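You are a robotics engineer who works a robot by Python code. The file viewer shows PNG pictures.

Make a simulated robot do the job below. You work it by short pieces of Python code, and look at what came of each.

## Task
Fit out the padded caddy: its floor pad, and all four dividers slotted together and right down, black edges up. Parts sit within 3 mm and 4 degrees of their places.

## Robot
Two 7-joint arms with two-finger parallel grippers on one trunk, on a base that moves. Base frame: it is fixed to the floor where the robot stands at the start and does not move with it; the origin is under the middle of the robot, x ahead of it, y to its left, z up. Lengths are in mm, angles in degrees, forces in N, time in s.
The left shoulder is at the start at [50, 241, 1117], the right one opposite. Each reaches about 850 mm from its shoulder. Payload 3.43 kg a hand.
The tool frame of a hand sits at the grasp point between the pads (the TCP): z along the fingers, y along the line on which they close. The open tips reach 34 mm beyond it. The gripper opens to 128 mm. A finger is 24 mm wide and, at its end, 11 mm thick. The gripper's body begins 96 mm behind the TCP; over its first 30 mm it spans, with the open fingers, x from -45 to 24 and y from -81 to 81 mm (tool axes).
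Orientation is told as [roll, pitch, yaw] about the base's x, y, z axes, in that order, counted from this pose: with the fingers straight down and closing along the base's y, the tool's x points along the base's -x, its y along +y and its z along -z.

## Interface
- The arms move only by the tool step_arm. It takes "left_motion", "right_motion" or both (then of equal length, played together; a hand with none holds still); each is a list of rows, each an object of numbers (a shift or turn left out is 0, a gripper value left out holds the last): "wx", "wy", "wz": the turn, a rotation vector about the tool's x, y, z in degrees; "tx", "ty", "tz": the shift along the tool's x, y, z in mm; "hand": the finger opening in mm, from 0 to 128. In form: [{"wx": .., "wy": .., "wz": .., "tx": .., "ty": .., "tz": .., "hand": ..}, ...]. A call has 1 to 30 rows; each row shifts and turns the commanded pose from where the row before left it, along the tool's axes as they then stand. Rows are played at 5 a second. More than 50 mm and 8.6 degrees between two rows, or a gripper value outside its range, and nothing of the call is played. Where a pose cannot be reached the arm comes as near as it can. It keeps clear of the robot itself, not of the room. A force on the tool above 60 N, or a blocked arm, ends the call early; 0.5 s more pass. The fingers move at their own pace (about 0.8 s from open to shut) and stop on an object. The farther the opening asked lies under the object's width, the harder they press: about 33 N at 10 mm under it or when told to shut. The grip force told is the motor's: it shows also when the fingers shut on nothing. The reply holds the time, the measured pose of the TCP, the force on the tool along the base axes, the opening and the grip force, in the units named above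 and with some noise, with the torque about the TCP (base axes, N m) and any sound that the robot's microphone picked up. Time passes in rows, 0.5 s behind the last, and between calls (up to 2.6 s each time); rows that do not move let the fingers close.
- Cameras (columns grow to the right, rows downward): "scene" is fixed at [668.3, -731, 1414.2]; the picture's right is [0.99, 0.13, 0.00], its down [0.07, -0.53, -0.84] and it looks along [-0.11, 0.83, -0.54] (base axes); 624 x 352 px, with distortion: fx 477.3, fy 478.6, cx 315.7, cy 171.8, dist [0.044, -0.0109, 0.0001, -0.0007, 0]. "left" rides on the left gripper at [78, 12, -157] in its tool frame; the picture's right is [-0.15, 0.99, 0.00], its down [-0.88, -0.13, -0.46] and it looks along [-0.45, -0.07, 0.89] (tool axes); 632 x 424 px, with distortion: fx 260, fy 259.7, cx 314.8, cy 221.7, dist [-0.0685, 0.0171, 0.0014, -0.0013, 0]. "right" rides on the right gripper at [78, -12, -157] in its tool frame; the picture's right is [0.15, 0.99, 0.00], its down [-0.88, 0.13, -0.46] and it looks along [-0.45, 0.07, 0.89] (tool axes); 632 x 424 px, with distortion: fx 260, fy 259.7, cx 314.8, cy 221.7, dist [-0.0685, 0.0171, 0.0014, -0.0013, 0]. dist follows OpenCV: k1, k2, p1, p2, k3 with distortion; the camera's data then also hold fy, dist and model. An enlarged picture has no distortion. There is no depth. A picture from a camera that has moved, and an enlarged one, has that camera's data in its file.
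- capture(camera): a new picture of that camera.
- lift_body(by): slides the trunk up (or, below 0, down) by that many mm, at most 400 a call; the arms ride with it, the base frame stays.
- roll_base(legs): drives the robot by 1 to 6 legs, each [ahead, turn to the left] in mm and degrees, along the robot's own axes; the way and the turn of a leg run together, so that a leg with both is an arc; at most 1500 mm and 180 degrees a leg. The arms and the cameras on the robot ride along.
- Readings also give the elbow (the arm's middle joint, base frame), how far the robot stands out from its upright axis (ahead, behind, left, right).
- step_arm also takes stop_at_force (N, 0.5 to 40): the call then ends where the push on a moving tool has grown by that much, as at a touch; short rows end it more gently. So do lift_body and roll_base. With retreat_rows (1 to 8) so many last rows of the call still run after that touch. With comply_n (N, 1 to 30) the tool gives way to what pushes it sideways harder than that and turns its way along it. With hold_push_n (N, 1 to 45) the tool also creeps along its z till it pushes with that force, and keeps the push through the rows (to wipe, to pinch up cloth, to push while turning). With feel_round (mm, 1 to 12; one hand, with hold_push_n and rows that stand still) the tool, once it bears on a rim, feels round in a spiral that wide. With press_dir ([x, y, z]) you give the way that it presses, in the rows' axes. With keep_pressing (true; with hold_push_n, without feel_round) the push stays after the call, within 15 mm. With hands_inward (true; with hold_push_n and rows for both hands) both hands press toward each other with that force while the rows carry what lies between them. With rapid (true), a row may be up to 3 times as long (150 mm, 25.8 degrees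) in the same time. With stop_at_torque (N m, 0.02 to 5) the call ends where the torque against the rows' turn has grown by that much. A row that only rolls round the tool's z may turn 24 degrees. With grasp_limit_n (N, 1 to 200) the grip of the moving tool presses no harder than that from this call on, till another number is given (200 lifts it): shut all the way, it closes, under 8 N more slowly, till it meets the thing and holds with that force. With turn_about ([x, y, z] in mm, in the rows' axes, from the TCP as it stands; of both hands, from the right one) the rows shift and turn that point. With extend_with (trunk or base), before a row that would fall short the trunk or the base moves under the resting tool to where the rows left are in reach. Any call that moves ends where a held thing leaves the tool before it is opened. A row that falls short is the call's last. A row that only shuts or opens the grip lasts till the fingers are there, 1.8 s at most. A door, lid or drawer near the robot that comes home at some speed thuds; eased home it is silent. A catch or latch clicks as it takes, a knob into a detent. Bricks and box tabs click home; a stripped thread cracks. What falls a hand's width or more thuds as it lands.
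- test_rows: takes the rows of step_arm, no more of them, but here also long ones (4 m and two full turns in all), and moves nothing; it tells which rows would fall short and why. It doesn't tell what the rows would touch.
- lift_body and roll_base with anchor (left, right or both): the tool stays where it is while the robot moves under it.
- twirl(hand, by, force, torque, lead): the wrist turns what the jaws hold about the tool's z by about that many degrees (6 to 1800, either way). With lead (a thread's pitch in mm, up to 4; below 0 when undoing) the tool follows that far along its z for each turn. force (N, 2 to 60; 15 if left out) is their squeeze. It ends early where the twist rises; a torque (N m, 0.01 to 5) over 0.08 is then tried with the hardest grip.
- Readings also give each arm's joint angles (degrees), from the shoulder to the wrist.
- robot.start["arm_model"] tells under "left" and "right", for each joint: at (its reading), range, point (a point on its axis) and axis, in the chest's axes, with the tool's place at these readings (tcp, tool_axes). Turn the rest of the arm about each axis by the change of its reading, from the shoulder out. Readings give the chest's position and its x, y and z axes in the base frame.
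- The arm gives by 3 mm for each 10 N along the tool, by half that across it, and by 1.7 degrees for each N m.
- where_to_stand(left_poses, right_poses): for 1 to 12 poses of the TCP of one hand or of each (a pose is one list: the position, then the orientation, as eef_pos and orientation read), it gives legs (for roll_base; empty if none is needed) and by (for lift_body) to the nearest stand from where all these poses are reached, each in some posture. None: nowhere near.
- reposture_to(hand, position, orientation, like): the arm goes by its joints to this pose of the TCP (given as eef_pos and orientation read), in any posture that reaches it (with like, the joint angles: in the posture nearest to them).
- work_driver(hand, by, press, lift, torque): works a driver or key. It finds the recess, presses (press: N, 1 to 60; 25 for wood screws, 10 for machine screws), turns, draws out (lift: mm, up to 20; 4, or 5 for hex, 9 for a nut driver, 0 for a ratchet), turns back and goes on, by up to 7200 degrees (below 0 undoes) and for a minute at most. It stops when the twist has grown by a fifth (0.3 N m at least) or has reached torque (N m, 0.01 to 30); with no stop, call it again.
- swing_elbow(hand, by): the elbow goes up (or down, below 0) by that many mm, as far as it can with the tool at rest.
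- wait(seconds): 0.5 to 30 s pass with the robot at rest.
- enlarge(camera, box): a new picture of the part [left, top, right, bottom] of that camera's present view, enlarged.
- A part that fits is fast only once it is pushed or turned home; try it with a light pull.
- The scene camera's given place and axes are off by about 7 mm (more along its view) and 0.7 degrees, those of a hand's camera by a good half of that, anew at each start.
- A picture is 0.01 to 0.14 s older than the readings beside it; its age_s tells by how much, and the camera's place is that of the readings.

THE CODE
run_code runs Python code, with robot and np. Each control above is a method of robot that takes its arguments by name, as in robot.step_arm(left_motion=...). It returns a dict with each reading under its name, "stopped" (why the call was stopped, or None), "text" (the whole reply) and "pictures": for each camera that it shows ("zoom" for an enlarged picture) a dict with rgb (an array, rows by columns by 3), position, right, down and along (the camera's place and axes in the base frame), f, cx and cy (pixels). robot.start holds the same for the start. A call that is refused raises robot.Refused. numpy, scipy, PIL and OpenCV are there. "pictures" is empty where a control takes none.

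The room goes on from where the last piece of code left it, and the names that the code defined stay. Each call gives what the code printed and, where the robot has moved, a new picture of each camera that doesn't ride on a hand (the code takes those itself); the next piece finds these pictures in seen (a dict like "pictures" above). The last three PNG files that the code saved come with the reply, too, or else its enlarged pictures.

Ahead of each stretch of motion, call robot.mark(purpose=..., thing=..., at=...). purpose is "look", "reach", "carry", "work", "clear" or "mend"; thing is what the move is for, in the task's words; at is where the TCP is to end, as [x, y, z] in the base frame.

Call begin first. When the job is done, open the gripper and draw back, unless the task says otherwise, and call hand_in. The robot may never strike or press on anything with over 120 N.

Request:
begin()

```text
The code runs in /workdir/runs/start0.
clock: 0.0
left_eef_pos: [495.9, 151.2, 1111.2]
left_orientation: [0.1, 0.0, 0.2]
left_contact_force: [0.4, -0.8, 0.4]
left_moment: [0.03, -0.02, -0.06]
left_width: 128.1
left_grip_force: 0.0
left_joint angles: [111.2, 25.9, -79.7, 74.3, -75.7, 113.4, -126.8]
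left_elbow: [318.2, 358.2, 1223.6]
right_eef_pos: [379.9, -281.1, 1124.1]
right_orientation: [-0.1, 0.0, -0.1]
right_contact_force: [0.8, 0.2, -0.6]
right_moment: [-0.02, -0.03, -0.01]
right_width: 128.0
right_grip_force: 0.1
right_joint angles: [-19.2, 133.9, 42.9, 102.9, -46.4, 94.1, -141.5]
right_elbow: [135.7, -452.9, 1322.6]
trunk travel left (down, up): [-288.0, 113.0]
robot x, y, heading: [-0.9, -1.5, -0.3]
stands out: [544.0, 280.0, 427.0, 530.0]
chest position: [0.2, -0.4, 1116.6]
chest axes: [[1.0, 0.0, 0.0], [0.0, 1.0, 0.0], [0.0, 0.0, 1.0]]
at 0 s; pictures: scene
```

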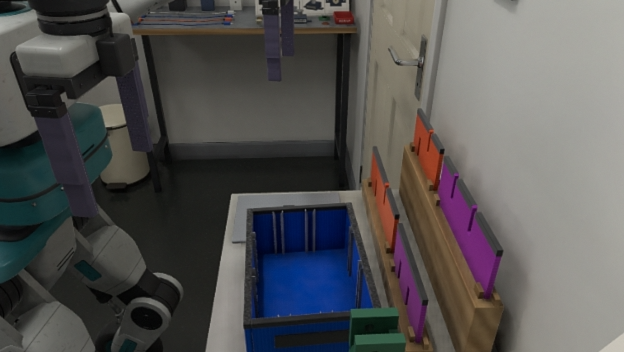

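```python
from PIL import Image
import cv2, json
print(robot.start.keys())
def save(p,name,scale=1):
    im=Image.fromarray(np.asarray(p['rgb']).astype(np.uint8))
    if scale!=1: im=im.resize((int(im.width*scale),int(im.height*scale)),Image.LANCZOS)
    im.save(name)
L0=robot.capture(camera='left')['pictures']['left']
R0=robot.capture(camera='right')['pictures']['right']
S0=robot.capture(camera='scene')['pictures']['scene']
save(L0,'l.png',2);save(R0,'r.png',2);save(S0,'s.png',2)
for p in (L0,R0,S0): print({k:v for k,v in p.items() if k!='rgb'})
print(robot.start['arm_model'])
```

```text
dict_keys(['stopped', 'text', 'clock', 'left_eef_pos', 'left_orientation', 'left_contact_force', 'left_moment', 'left_width', 'left_grip_force', 'left_joint angles', 'left_elbow', 'right_eef_pos', 'right_orientation', 'right_contact_force', 'right_moment', 'right_width', 'right_grip_force', 'right_joint angles', 'right_elbow', 'trunk travel left (down, up)', 'robot x, y, heading', 'stands out', 'chest position', 'chest axes', 'pictures', 'arm_model'])
{'position': array([ 418.2,  163.1, 1269.1]), 'right': array([ 0.1452,  0.9894, -0.002 ]), 'down': array([ 0.8807, -0.1283,  0.456 ]), 'along': array([ 0.4509, -0.0679, -0.8899]), 'f': 260.0, 'cx': 314.8, 'cy': 221.7, 'fy': 259.7, 'dist': array([-0.0685,  0.0171,  0.0014, -0.0013,  0.    ]), 'model': 'radial', 'age_s': 0.018}
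{'position': array([ 301.7, -291.9, 1280.7]), 'right': array([-1.450e-01,  9.894e-01, -7.000e-04]), 'down': array([0.881 , 0.1294, 0.4551]), 'along': array([ 0.4503,  0.0653, -0.8904]), 'f': 260.0, 'cx': 314.8, 'cy': 221.7, 'fy': 259.7, 'dist': array([-0.0685,  0.0171,  0.0014, -0.0013,  0.    ]), 'model': 'radial', 'age_s': 0.041}
{'position': array([ 668.3, -731. , 1414.2]), 'right': array([0.9915, 0.1305, 0.    ]), 'down': array([ 0.0704, -0.5348, -0.8421]), 'along': array([-0.1098,  0.8349, -0.5394]), 'f': 477.3, 'cx': 315.7, 'cy': 171.8, 'fy': 478.6, 'dist': array([ 0.044 , -0.0109,  0.0001, -0.0007,  0.    ]), 'model': 'radial', 'age_s': 0.092}
{'left': {'at': [111.21, 25.85, -79.74, 74.26, -75.71, 113.41, -126.81], 'range': [[-66.0, 170.0], [-23.0, 147.0], [-147.0, 147.0], [2.0, 144.0], [-164.0, 164.0], [-115.0, 115.0], [-172.0, 172.0]], 'point': [[50.0, 176.7, 0.0], [50.0, 241.1, 0.0], [128.0, 281.7, 30.3], [316.8, 358.6, 107.4], [384.0, 301.4, 150.1], [496.3, 151.6, 231.2], [496.3, 151.6, 176.2]], 'axis': [[0.0, -1.0, 0.0], [-0.3618, 0.0, 0.9322], [-0.8389, -0.4361, -0.3256], [0.4284, -0.1603, -0.8892], [-0.5506, 0.734, -0.3976], [0.8, 0.6, -0.0002], [0.0, 0.0003, 1.0]], 'slides': [False, False, False, False, False, False, False], 'tcp': [496.3, 151.5, -4.8], 'tool_axes': [[-1.0, -0.001, 0.0], [-0.001, 1.0, -0.0003], [0.0, -0.0003, -1.0]]}, 'right': {'at': [-19.18, 133.89, 42.9, 102.85, -46.42, 94.07, -141.47], 'range': [[-66.0, 170.0], [-23.0, 147.0], [-147.0, 147.0], [2.0, 144.0], [-164.0, 164.0], [-115.0, 115.0], [-172.0, 172.0]], 'point': [[50.0, -176.8, 0.0], [50.0, -241.2, 0.0], [71.2, -308.2, 60.9], [137.7, -455.1, 207.4], [220.9, -407.5, 228.1], [380.2, -280.9, 242.6], [380.3, -280.9, 187.6]], 'axis': [[0.0, -1.0, 0.0], [-0.9445, 0.0, 0.3286], [0.2278, -0.7207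, 0.6548], [-0.4695, 0.5079, 0.7223], [0.781, 0.6204, 0.0714], [-0.622, 0.783, -0.0004], [0.0006, 0.0, -1.0]], 'slides': [False, False, False, False, False, False, False], 'tcp': [380.4, -280.9, 6.6], 'tool_axes': [[-1.0, 0.0013, -0.0006], [0.0013, 1.0, 0.0], [0.0006, 0.0, -1.0]]}}
at 0 s; pictures: l.png, r.png, s.png
```

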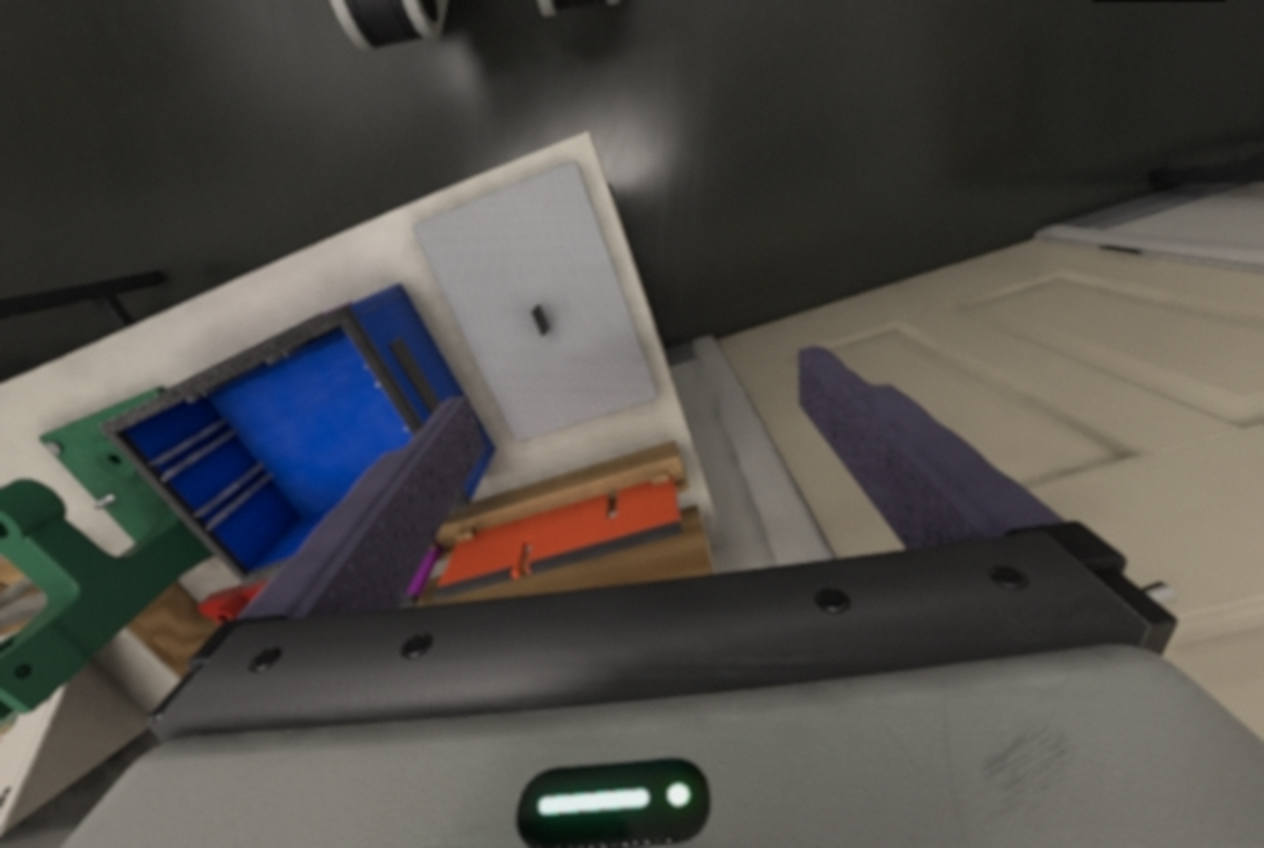

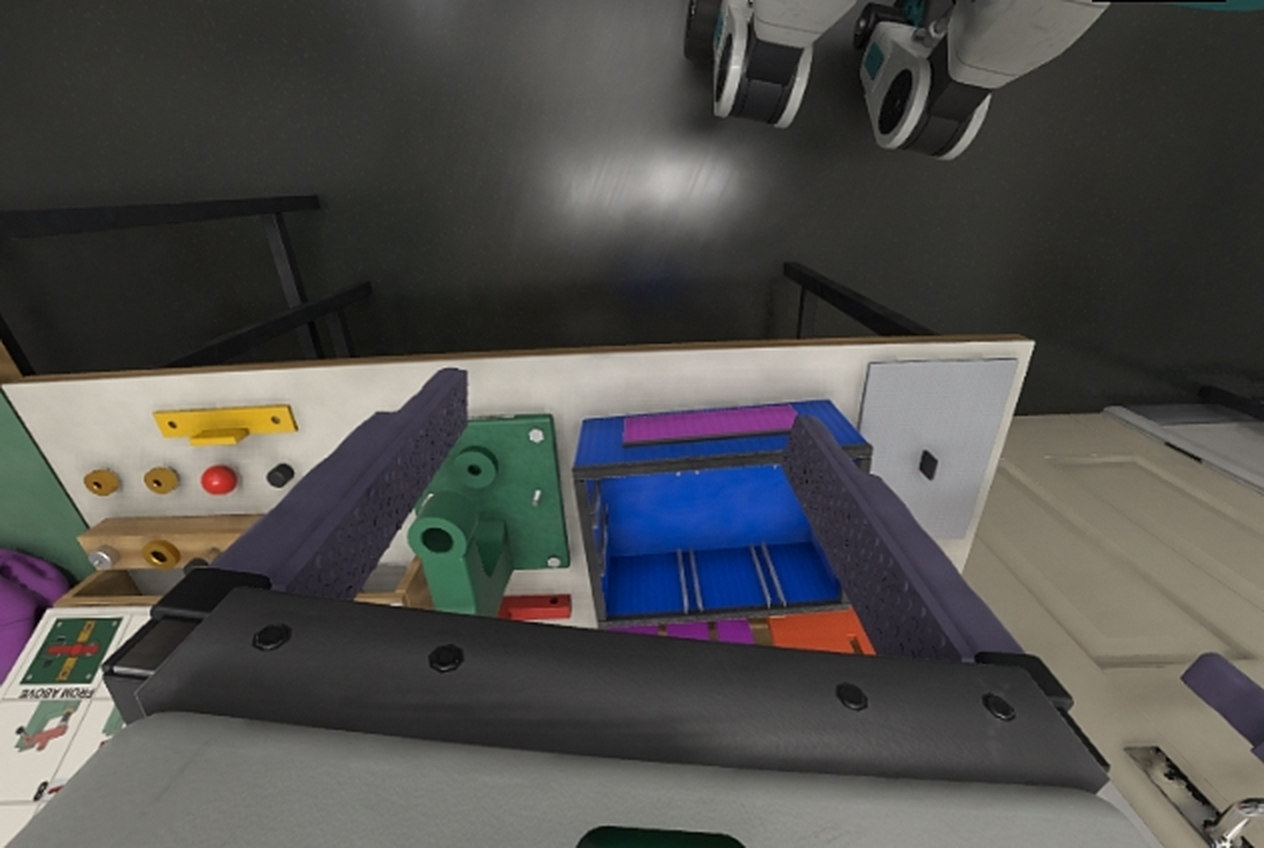

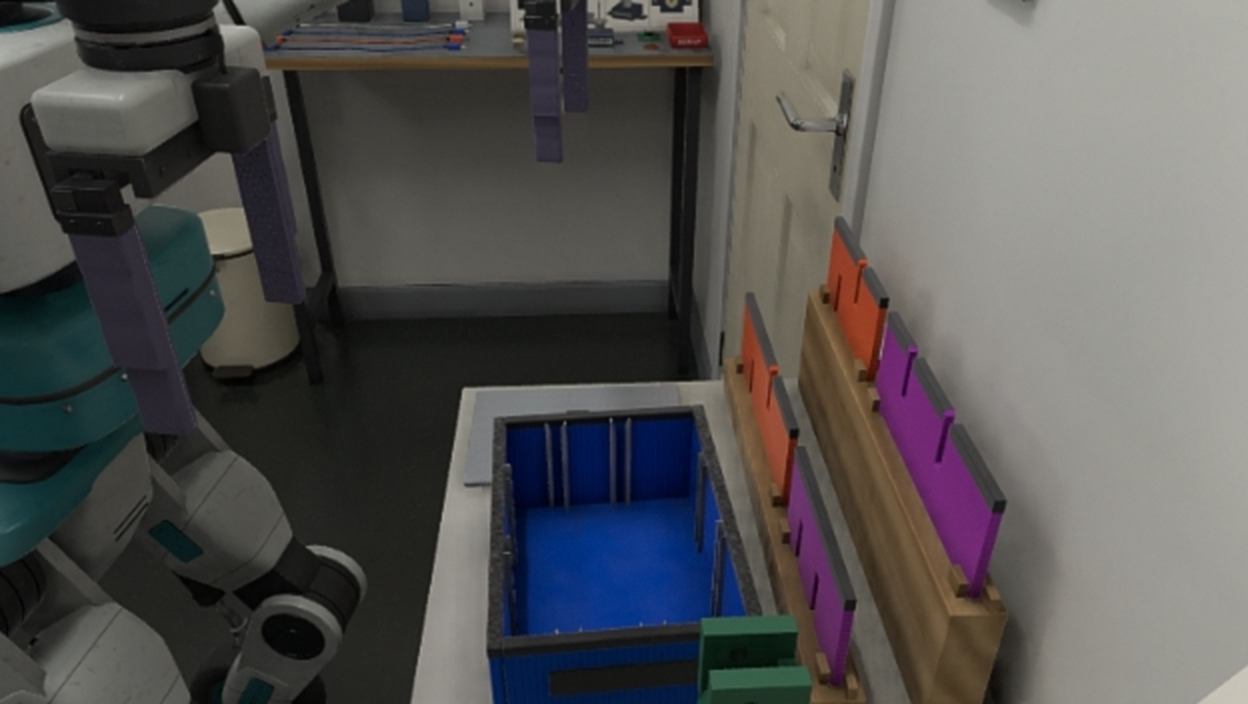

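```python
def zoom(cam,box,name):
    r=robot.enlarge(camera=cam,box=box)
    p=r['pictures']['zoom']; save(p,name); 
    return p
Z1=zoom('scene',[350,95,470,255],'z1.png')
Z2=zoom('scene',[380,150,520,350],'z2.png')
Z3=zoom('scene',[220,180,400,352],'z3.png')
for p in (Z1,Z2,Z3): print(p['rgb'].shape,{k:v for k,v in p.items() if k!='rgb'})
```

```text
(350, 624, 3) {'position': array([ 668.3, -731. , 1414.2]), 'right': array([0.9915, 0.1305, 0.    ]), 'down': array([ 0.0704, -0.5348, -0.8421]), 'along': array([-0.1098,  0.8349, -0.5394]), 'f': 1048.6, 'cx': 105.4, 'cy': 168.1, 'age_s': 0.092}
(350, 624, 3) {'position': array([ 668.3, -731. , 1414.2]), 'right': array([0.9915, 0.1305, 0.    ]), 'down': array([ 0.0704, -0.5348, -0.8421]), 'along': array([-0.1098,  0.8349, -0.5394]), 'f': 842.8, 'cx': 76.2, 'cy': 38.3, 'age_s': 0.092}
(350, 624, 3) {'position': array([ 668.3, -731. , 1414.2]), 'right': array([0.9915, 0.1305, 0.    ]), 'down': array([ 0.0704, -0.5348, -0.8421]), 'along': array([-0.1098,  0.8349, -0.5394]), 'f': 980.4, 'cx': 323.5, 'cy': -16.8, 'age_s': 0.092}
at 0 s; pictures: z1.png, z2.png, z3.png
```

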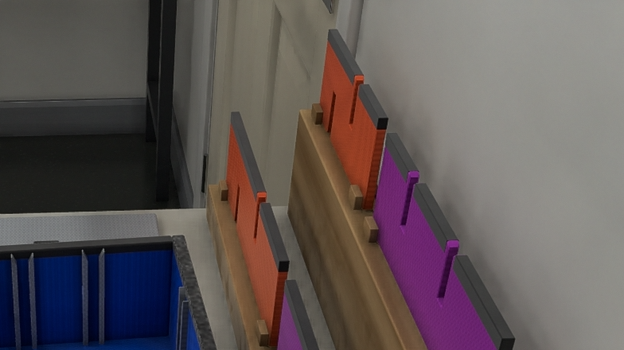

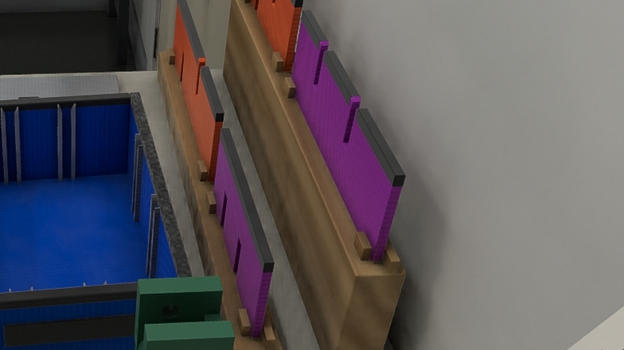

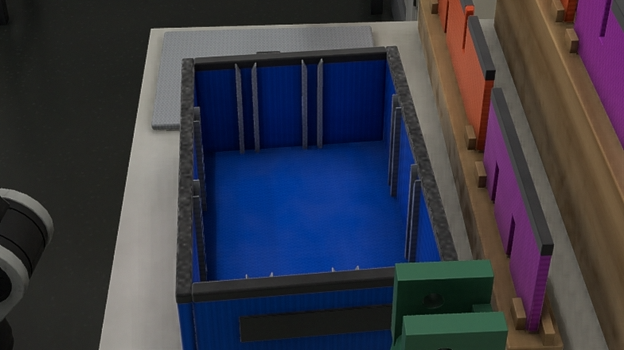

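```python
def ray(p,u,v):
    fx=p['f']; fy=p.get('fy',p['f'])
    if 'dist' in p and p['dist'] is not None:
        K=np.array([[fx,0,p['cx']],[0,fy,p['cy']],[0,0,1.]])
        x,y=cv2.undistortPointsIter(np.array([[[u,v]]],float),K,np.array(p['dist'],float),None,None,(3,50,1e-9))[0,0]
    else: x=(u-p['cx'])/fx; y=(v-p['cy'])/fy
    d=x*np.array(p['right'])+y*np.array(p['down'])+np.array(p['along'])
    return np.array(p['position'],float), d/np.linalg.norm(d)
def proj(p,X):
    X=np.atleast_2d(np.array(X,float))-np.array(p['position'])
    z=X@np.array(p['along']); x=X@np.array(p['right'])/z; y=X@np.array(p['down'])/z
    if 'dist' in p and p['dist'] is not None:
        k1,k2,p1,p2,k3=p['dist']; r2=x*x+y*y; s=1+k1*r2+k2*r2**2+k3*r2**3
        x,y=x*s+2*p1*x*y+p2*(r2+2*x*x), y*s+p1*(r2+2*y*y)+2*p2*x*y
    return np.stack([p['f']*x+p['cx'],p.get('fy',p['f'])*y+p['cy']],-1)
def onz(p,u,v,z):
    o,d=ray(p,u,v); return o+d*(z-o[2])/d[2]
def tri(obs):
    A=np.zeros((3,3));b=np.zeros(3);rs=[]
    for p,u,v in obs:
        o,d=ray(p,u,v);M=np.eye(3)-np.outer(d,d);A+=M;b+=M@o;rs.append((o,M))
    X=np.linalg.solve(A,b)
    return X,[round(float(np.linalg.norm(M@(X-o))),1) for o,M in rs]
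np.set_printoptions(precision=1,suppress=True,linewidth=160)
def zoom(cam,box,name,s=2):
    r=robot.enlarge(camera=cam,box=box)
    p=r['pictures']['zoom']; save(p,name,s); 
    return p
ZL1=zoom('left',[190,60,370,230],'z1.png')
ZL2=zoom('left',[40,130,260,300],'z2.png')
ZR1=zoom('right',[275,165,525,335],'z3.png')
for p in (ZL1,ZL2,ZR1): print(p['rgb'].shape,{k:v for k,v in p.items() if k!='rgb'})
```

```text
(421, 632, 3) {'position': array([ 418.2,  163.1, 1269.1]), 'right': array([ 0.1,  1. , -0. ]), 'down': array([ 0.9, -0.1,  0.5]), 'along': array([ 0.5, -0.1, -0.9]), 'f': 618.6, 'cx': 402.2, 'cy': 401.4, 'age_s': 0.018}
(421, 632, 3) {'position': array([ 418.2,  163.1, 1269.1]), 'right': array([ 0.1,  1. , -0. ]), 'down': array([ 0.9, -0.1,  0.5]), 'along': array([ 0.5, -0.1, -0.9]), 'f': 605.3, 'cx': 719.8, 'cy': 228.8, 'age_s': 0.018}
(421, 632, 3) {'position': array([ 301.7, -291.9, 1280.7]), 'right': array([-0.1,  1. , -0. ]), 'down': array([0.9, 0.1, 0.5]), 'along': array([ 0.5,  0.1, -0.9]), 'f': 612.6, 'cx': 102.1, 'cy': 140.7, 'age_s': 0.041}
at 0 s; pictures: z1.png, z2.png, z3.png
```

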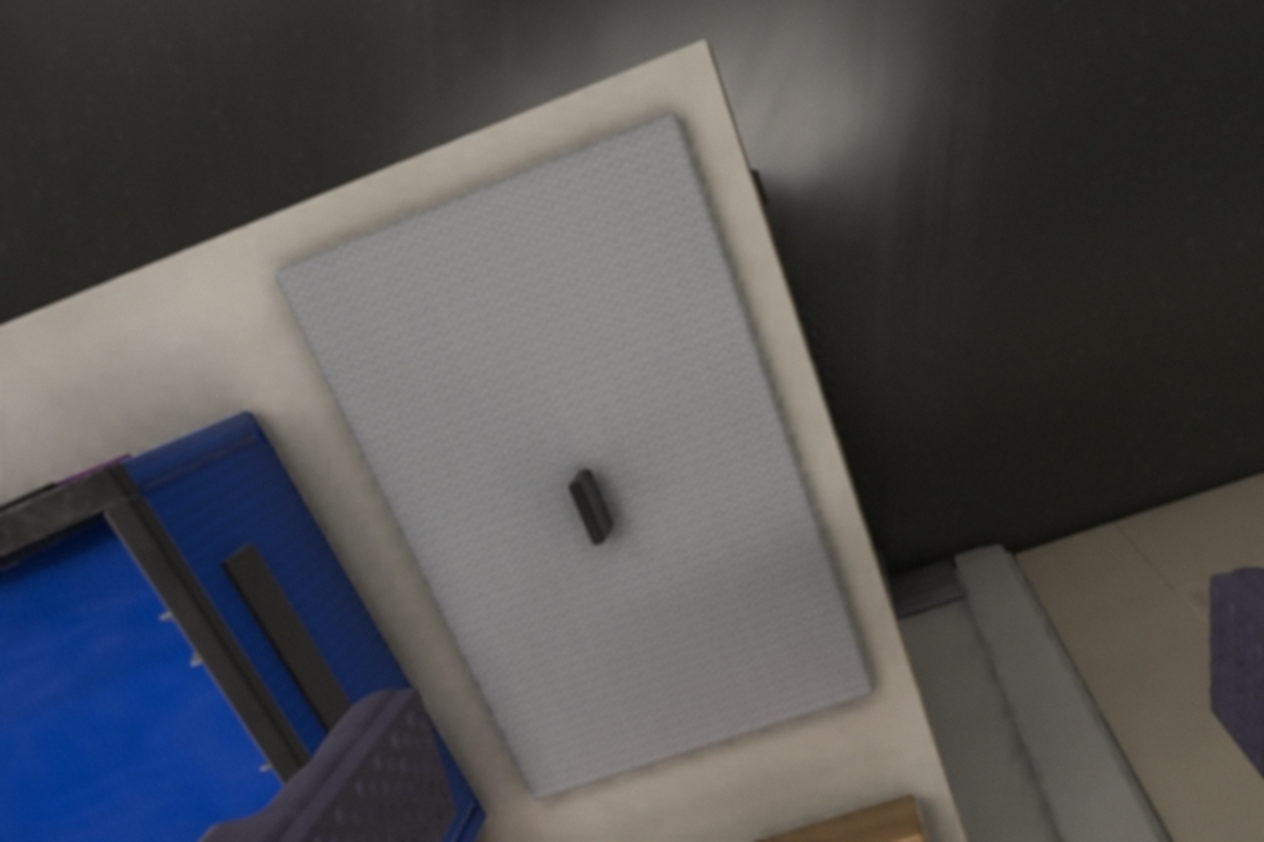

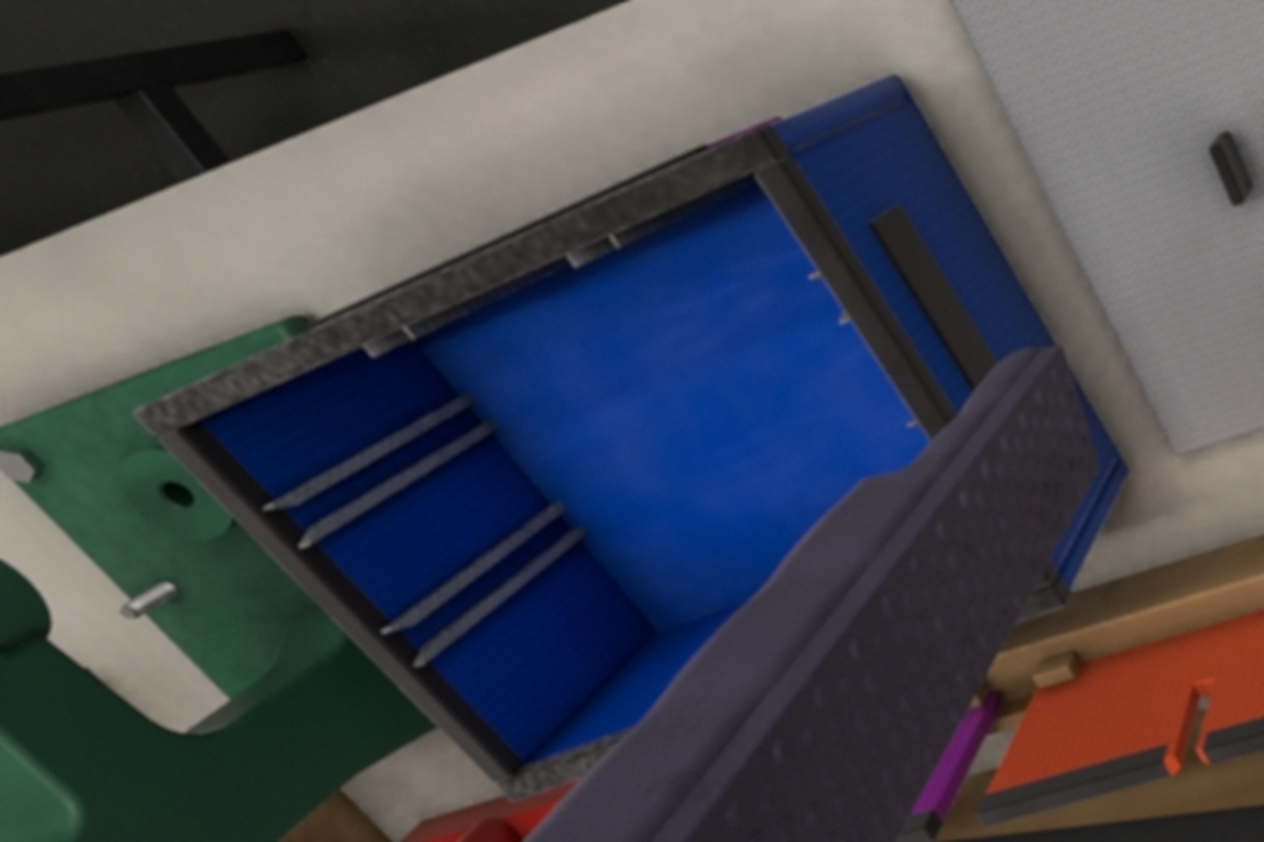

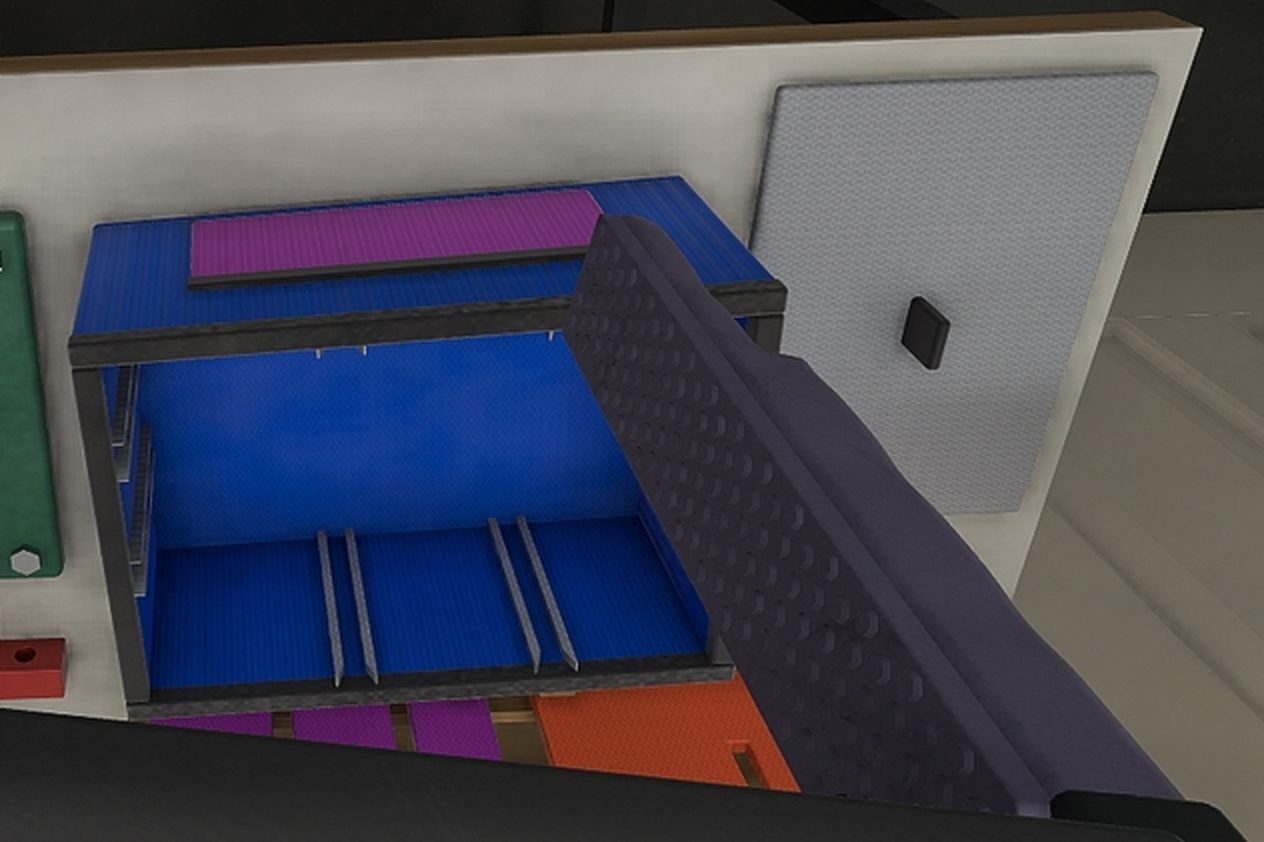

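```python
def h(p,u,v,s=2): return (p,(u+.5)/s-.5,(v+.5)/s-.5)
pts={'table':[h(ZL1,707,40),h(ZR1,1202,28),h(S0,464,388)],
'padA':[h(ZL1,675,115),h(ZR1,1158,74),h(S0,478,390)],
'padB':[h(ZL1,278,271),h(ZR1,777,87),h(S0,464,482)],
'padC':[h(ZL1,868,690),h(ZR1,1019,511),h(S0,678,386)],
'rimNR':[h(ZL2,135,411),h(ZR1,69,345),h(S0,486,645)],
'rimNL':[h(ZL2,758,131),h(ZR1,786,290),h(S0,495,415)],
'rimFR':[h(ZL2,508,797),h(ZR1,130,719)],
'botNL':[h(ZL2,897,76),h(ZR1,680,177)],
'tabtop1':[h(ZL1,573,484),h(ZR1,943,320)],
'tabtop2':[h(ZL1,597,542),h(ZR1,932,367)],
}
for k,o in pts.items(): print(k,tri(o),tri(o[:2]))
ZS1=zoom('scene',[355,135,425,265],'z1.png')
ZS2=zoom('scene',[395,100,475,210],'z2.png')
ZS3=zoom('scene',[420,150,520,315],'z3.png')
```

```text
table (array([371.4, 131.9, 784.3]), [5.1, 5.7, 10.0]) (array([376.2, 135. , 782.7]), [1.2, 1.2])
padA (array([391.6, 117.8, 792.5]), [5.2, 4.8, 9.2]) (array([396.2, 120.8, 789.6]), [0.8, 0.8])
padB (array([419.2, -33.2, 789.6]), [5.5, 6.0, 9.9]) (array([424.5, -30.9, 785.4]), [1.9, 1.9])
padC (array([609.8, 157.7, 793. ]), [2.8, 4.9, 6.7]) (array([613.1, 159.7, 793.4]), [2.0, 2.0])
rimNR (array([ 522.6, -308.9,  895.6]), [5.3, 5.5, 9.0]) (array([ 528.4, -308.3,  892.7]), [2.1, 2.1])
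rimNL (array([463.9, -59.4, 895.7]), [4.9, 5.5, 8.4]) (array([469. , -57.5, 892.5]), [2.0, 2.0])
rimFR (array([ 708.7, -264.6,  895. ]), [2.0, 2.0]) (array([ 708.7, -264.6,  895. ]), [2.0, 2.0])
botNL (array([470.1, -58.2, 785.1]), [1.4, 1.4]) (array([470.1, -58.2, 785.1]), [1.4, 1.4])
tabtop1 (array([508.4,  63. , 813.3]), [1.3, 1.3]) (array([508.4,  63. , 813.3]), [1.3, 1.3])
tabtop2 (array([530.8,  67.1, 814.5]), [1.7, 1.7]) (array([530.8,  67.1, 814.5]), [1.7, 1.7])
at 0 s; pictures: z1.png, z2.png, z3.png
```

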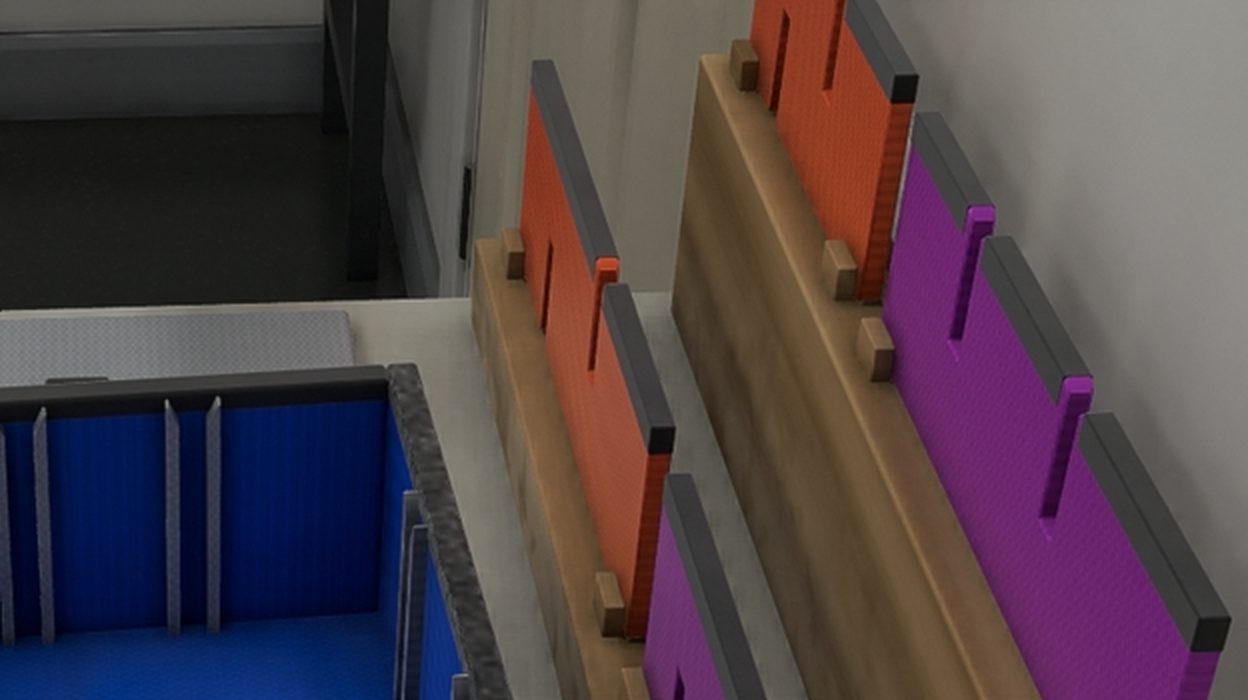

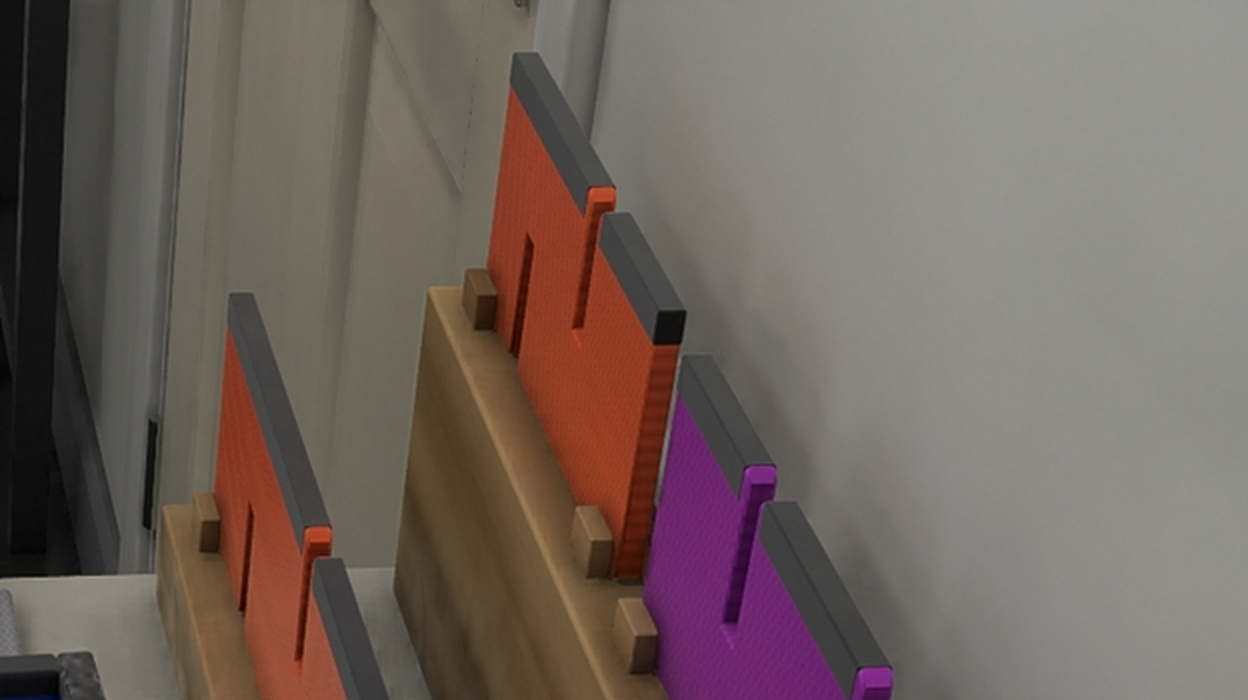

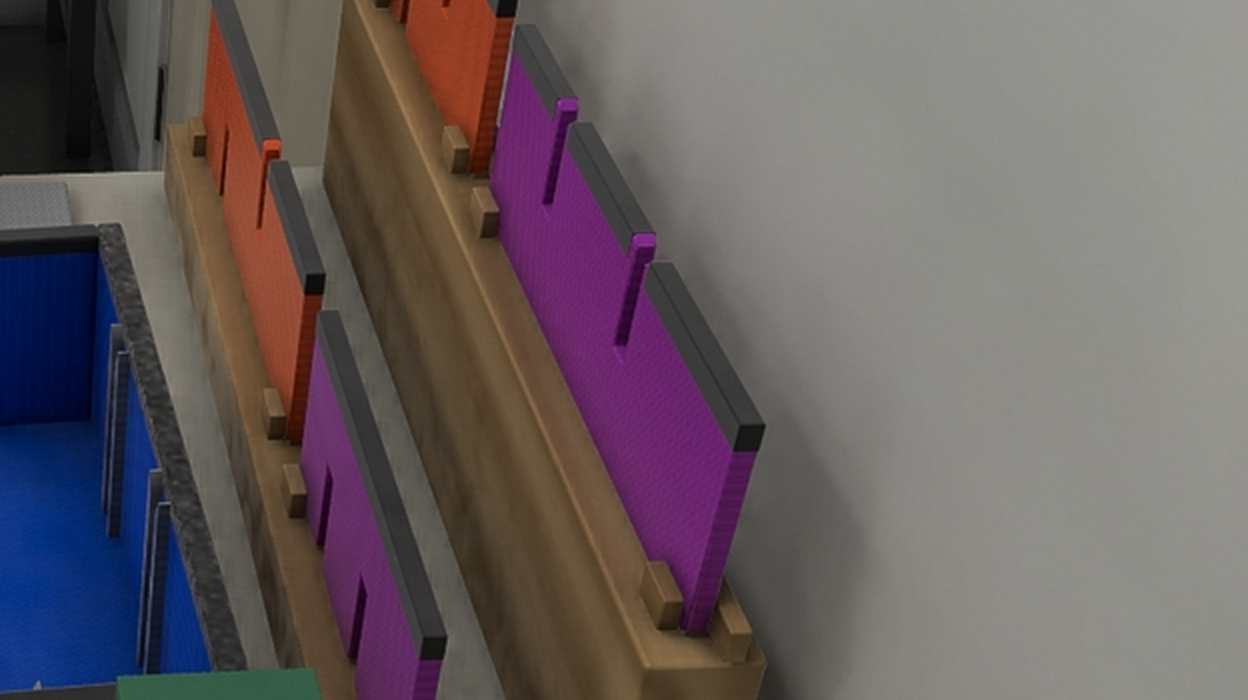

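```python
ZL3=zoom('left',[190,200,370,320],'z1.png')
ZL4=zoom('left',[310,100,580,280],'z2.png')
ZS4=zoom('scene',[300,20,520,210],'z3.png')
```

```text
at 0 s; pictures: z1.png, z2.png, z3.png
```

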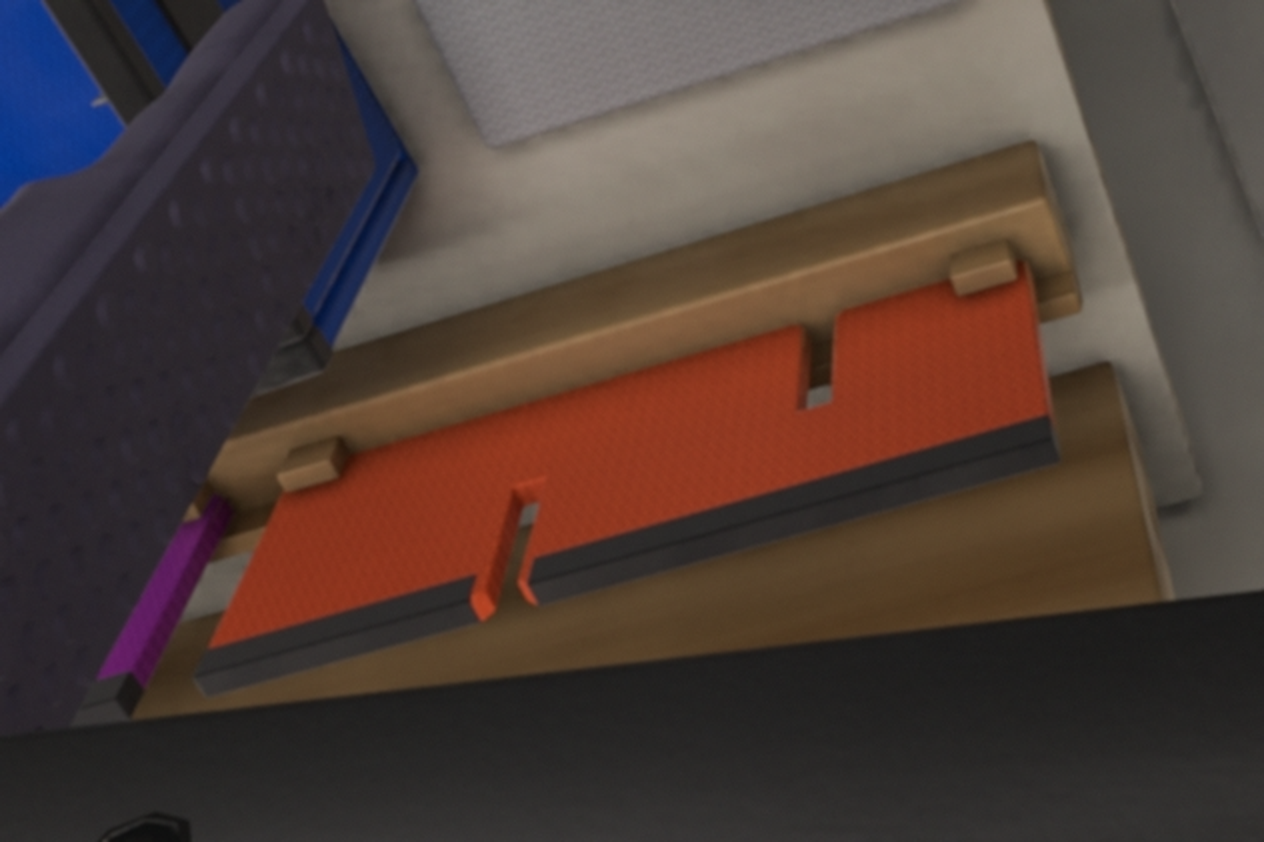

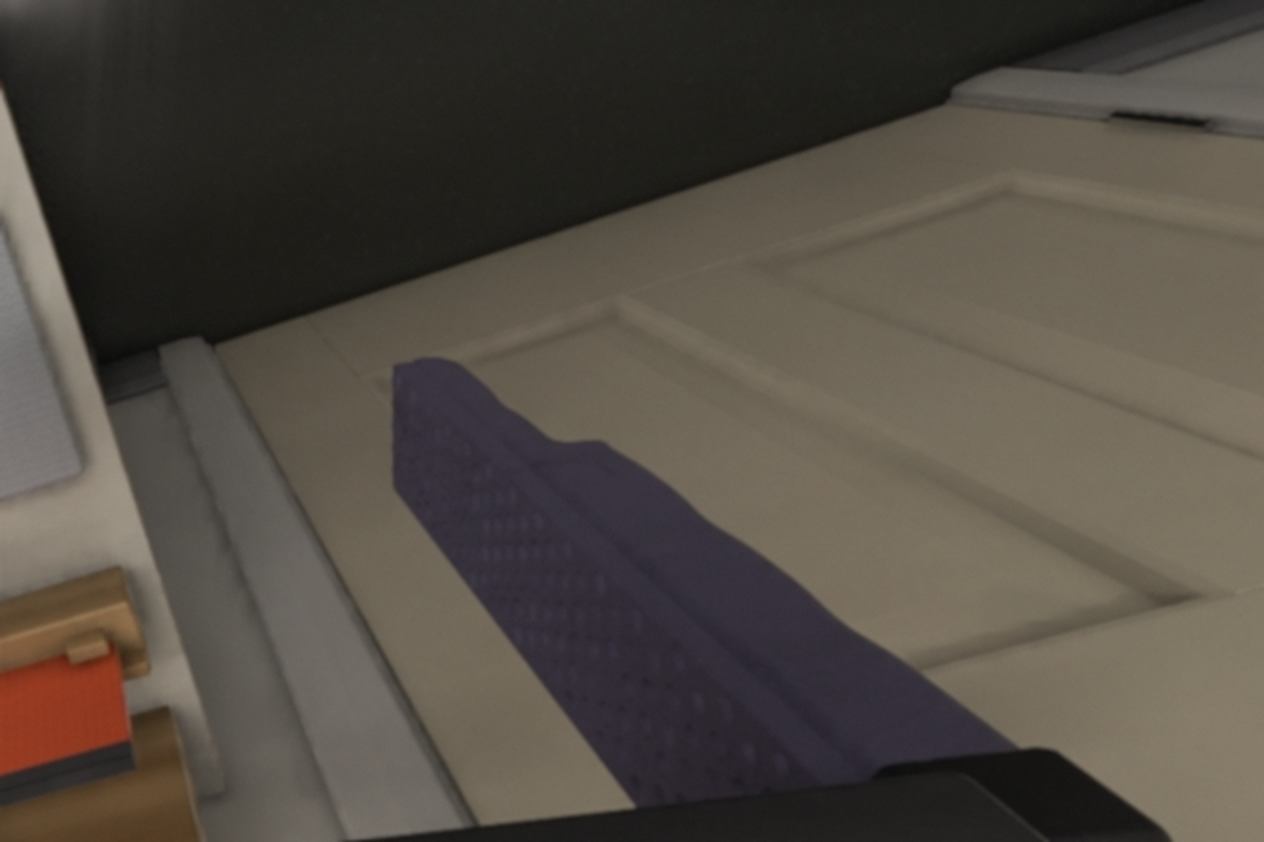

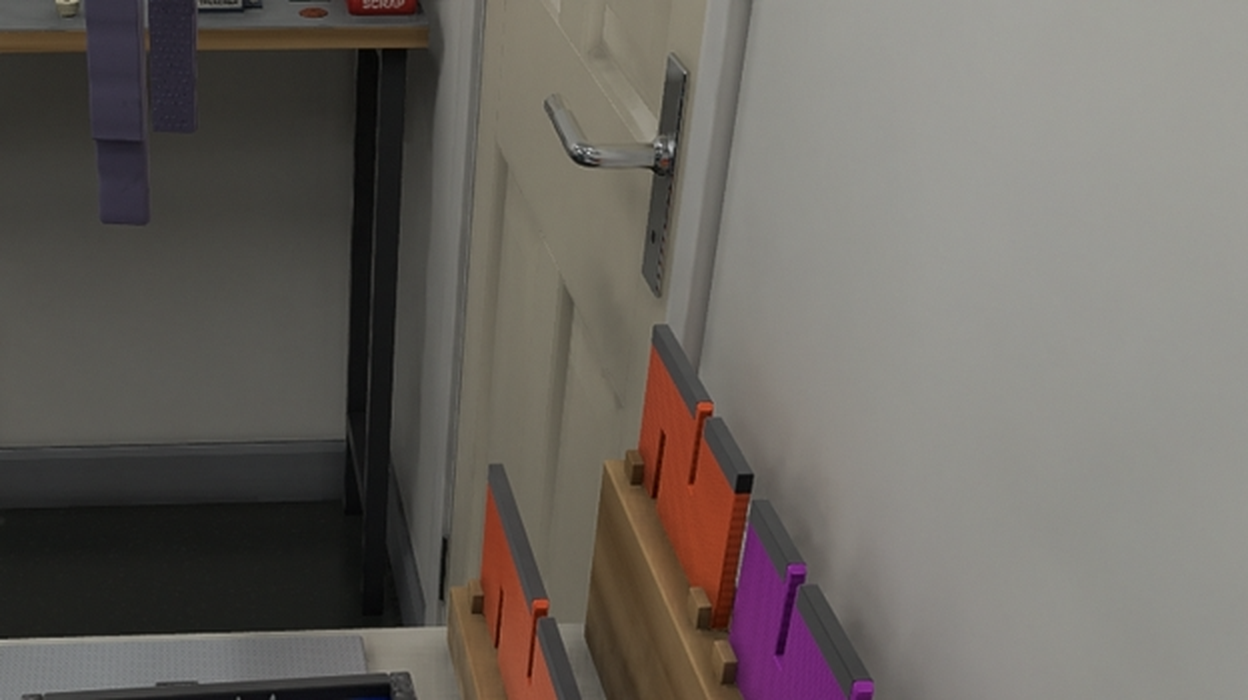

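```python
ZS5=zoom('scene',[222,180,372,264],'z1.png')
ZS6=zoom('scene',[232,262,392,352],'z2.png')
ZS7=zoom('scene',[360,215,460,352],'z3.png')
```

```text
at 0 s; pictures: z1.png, z2.png, z3.png
```

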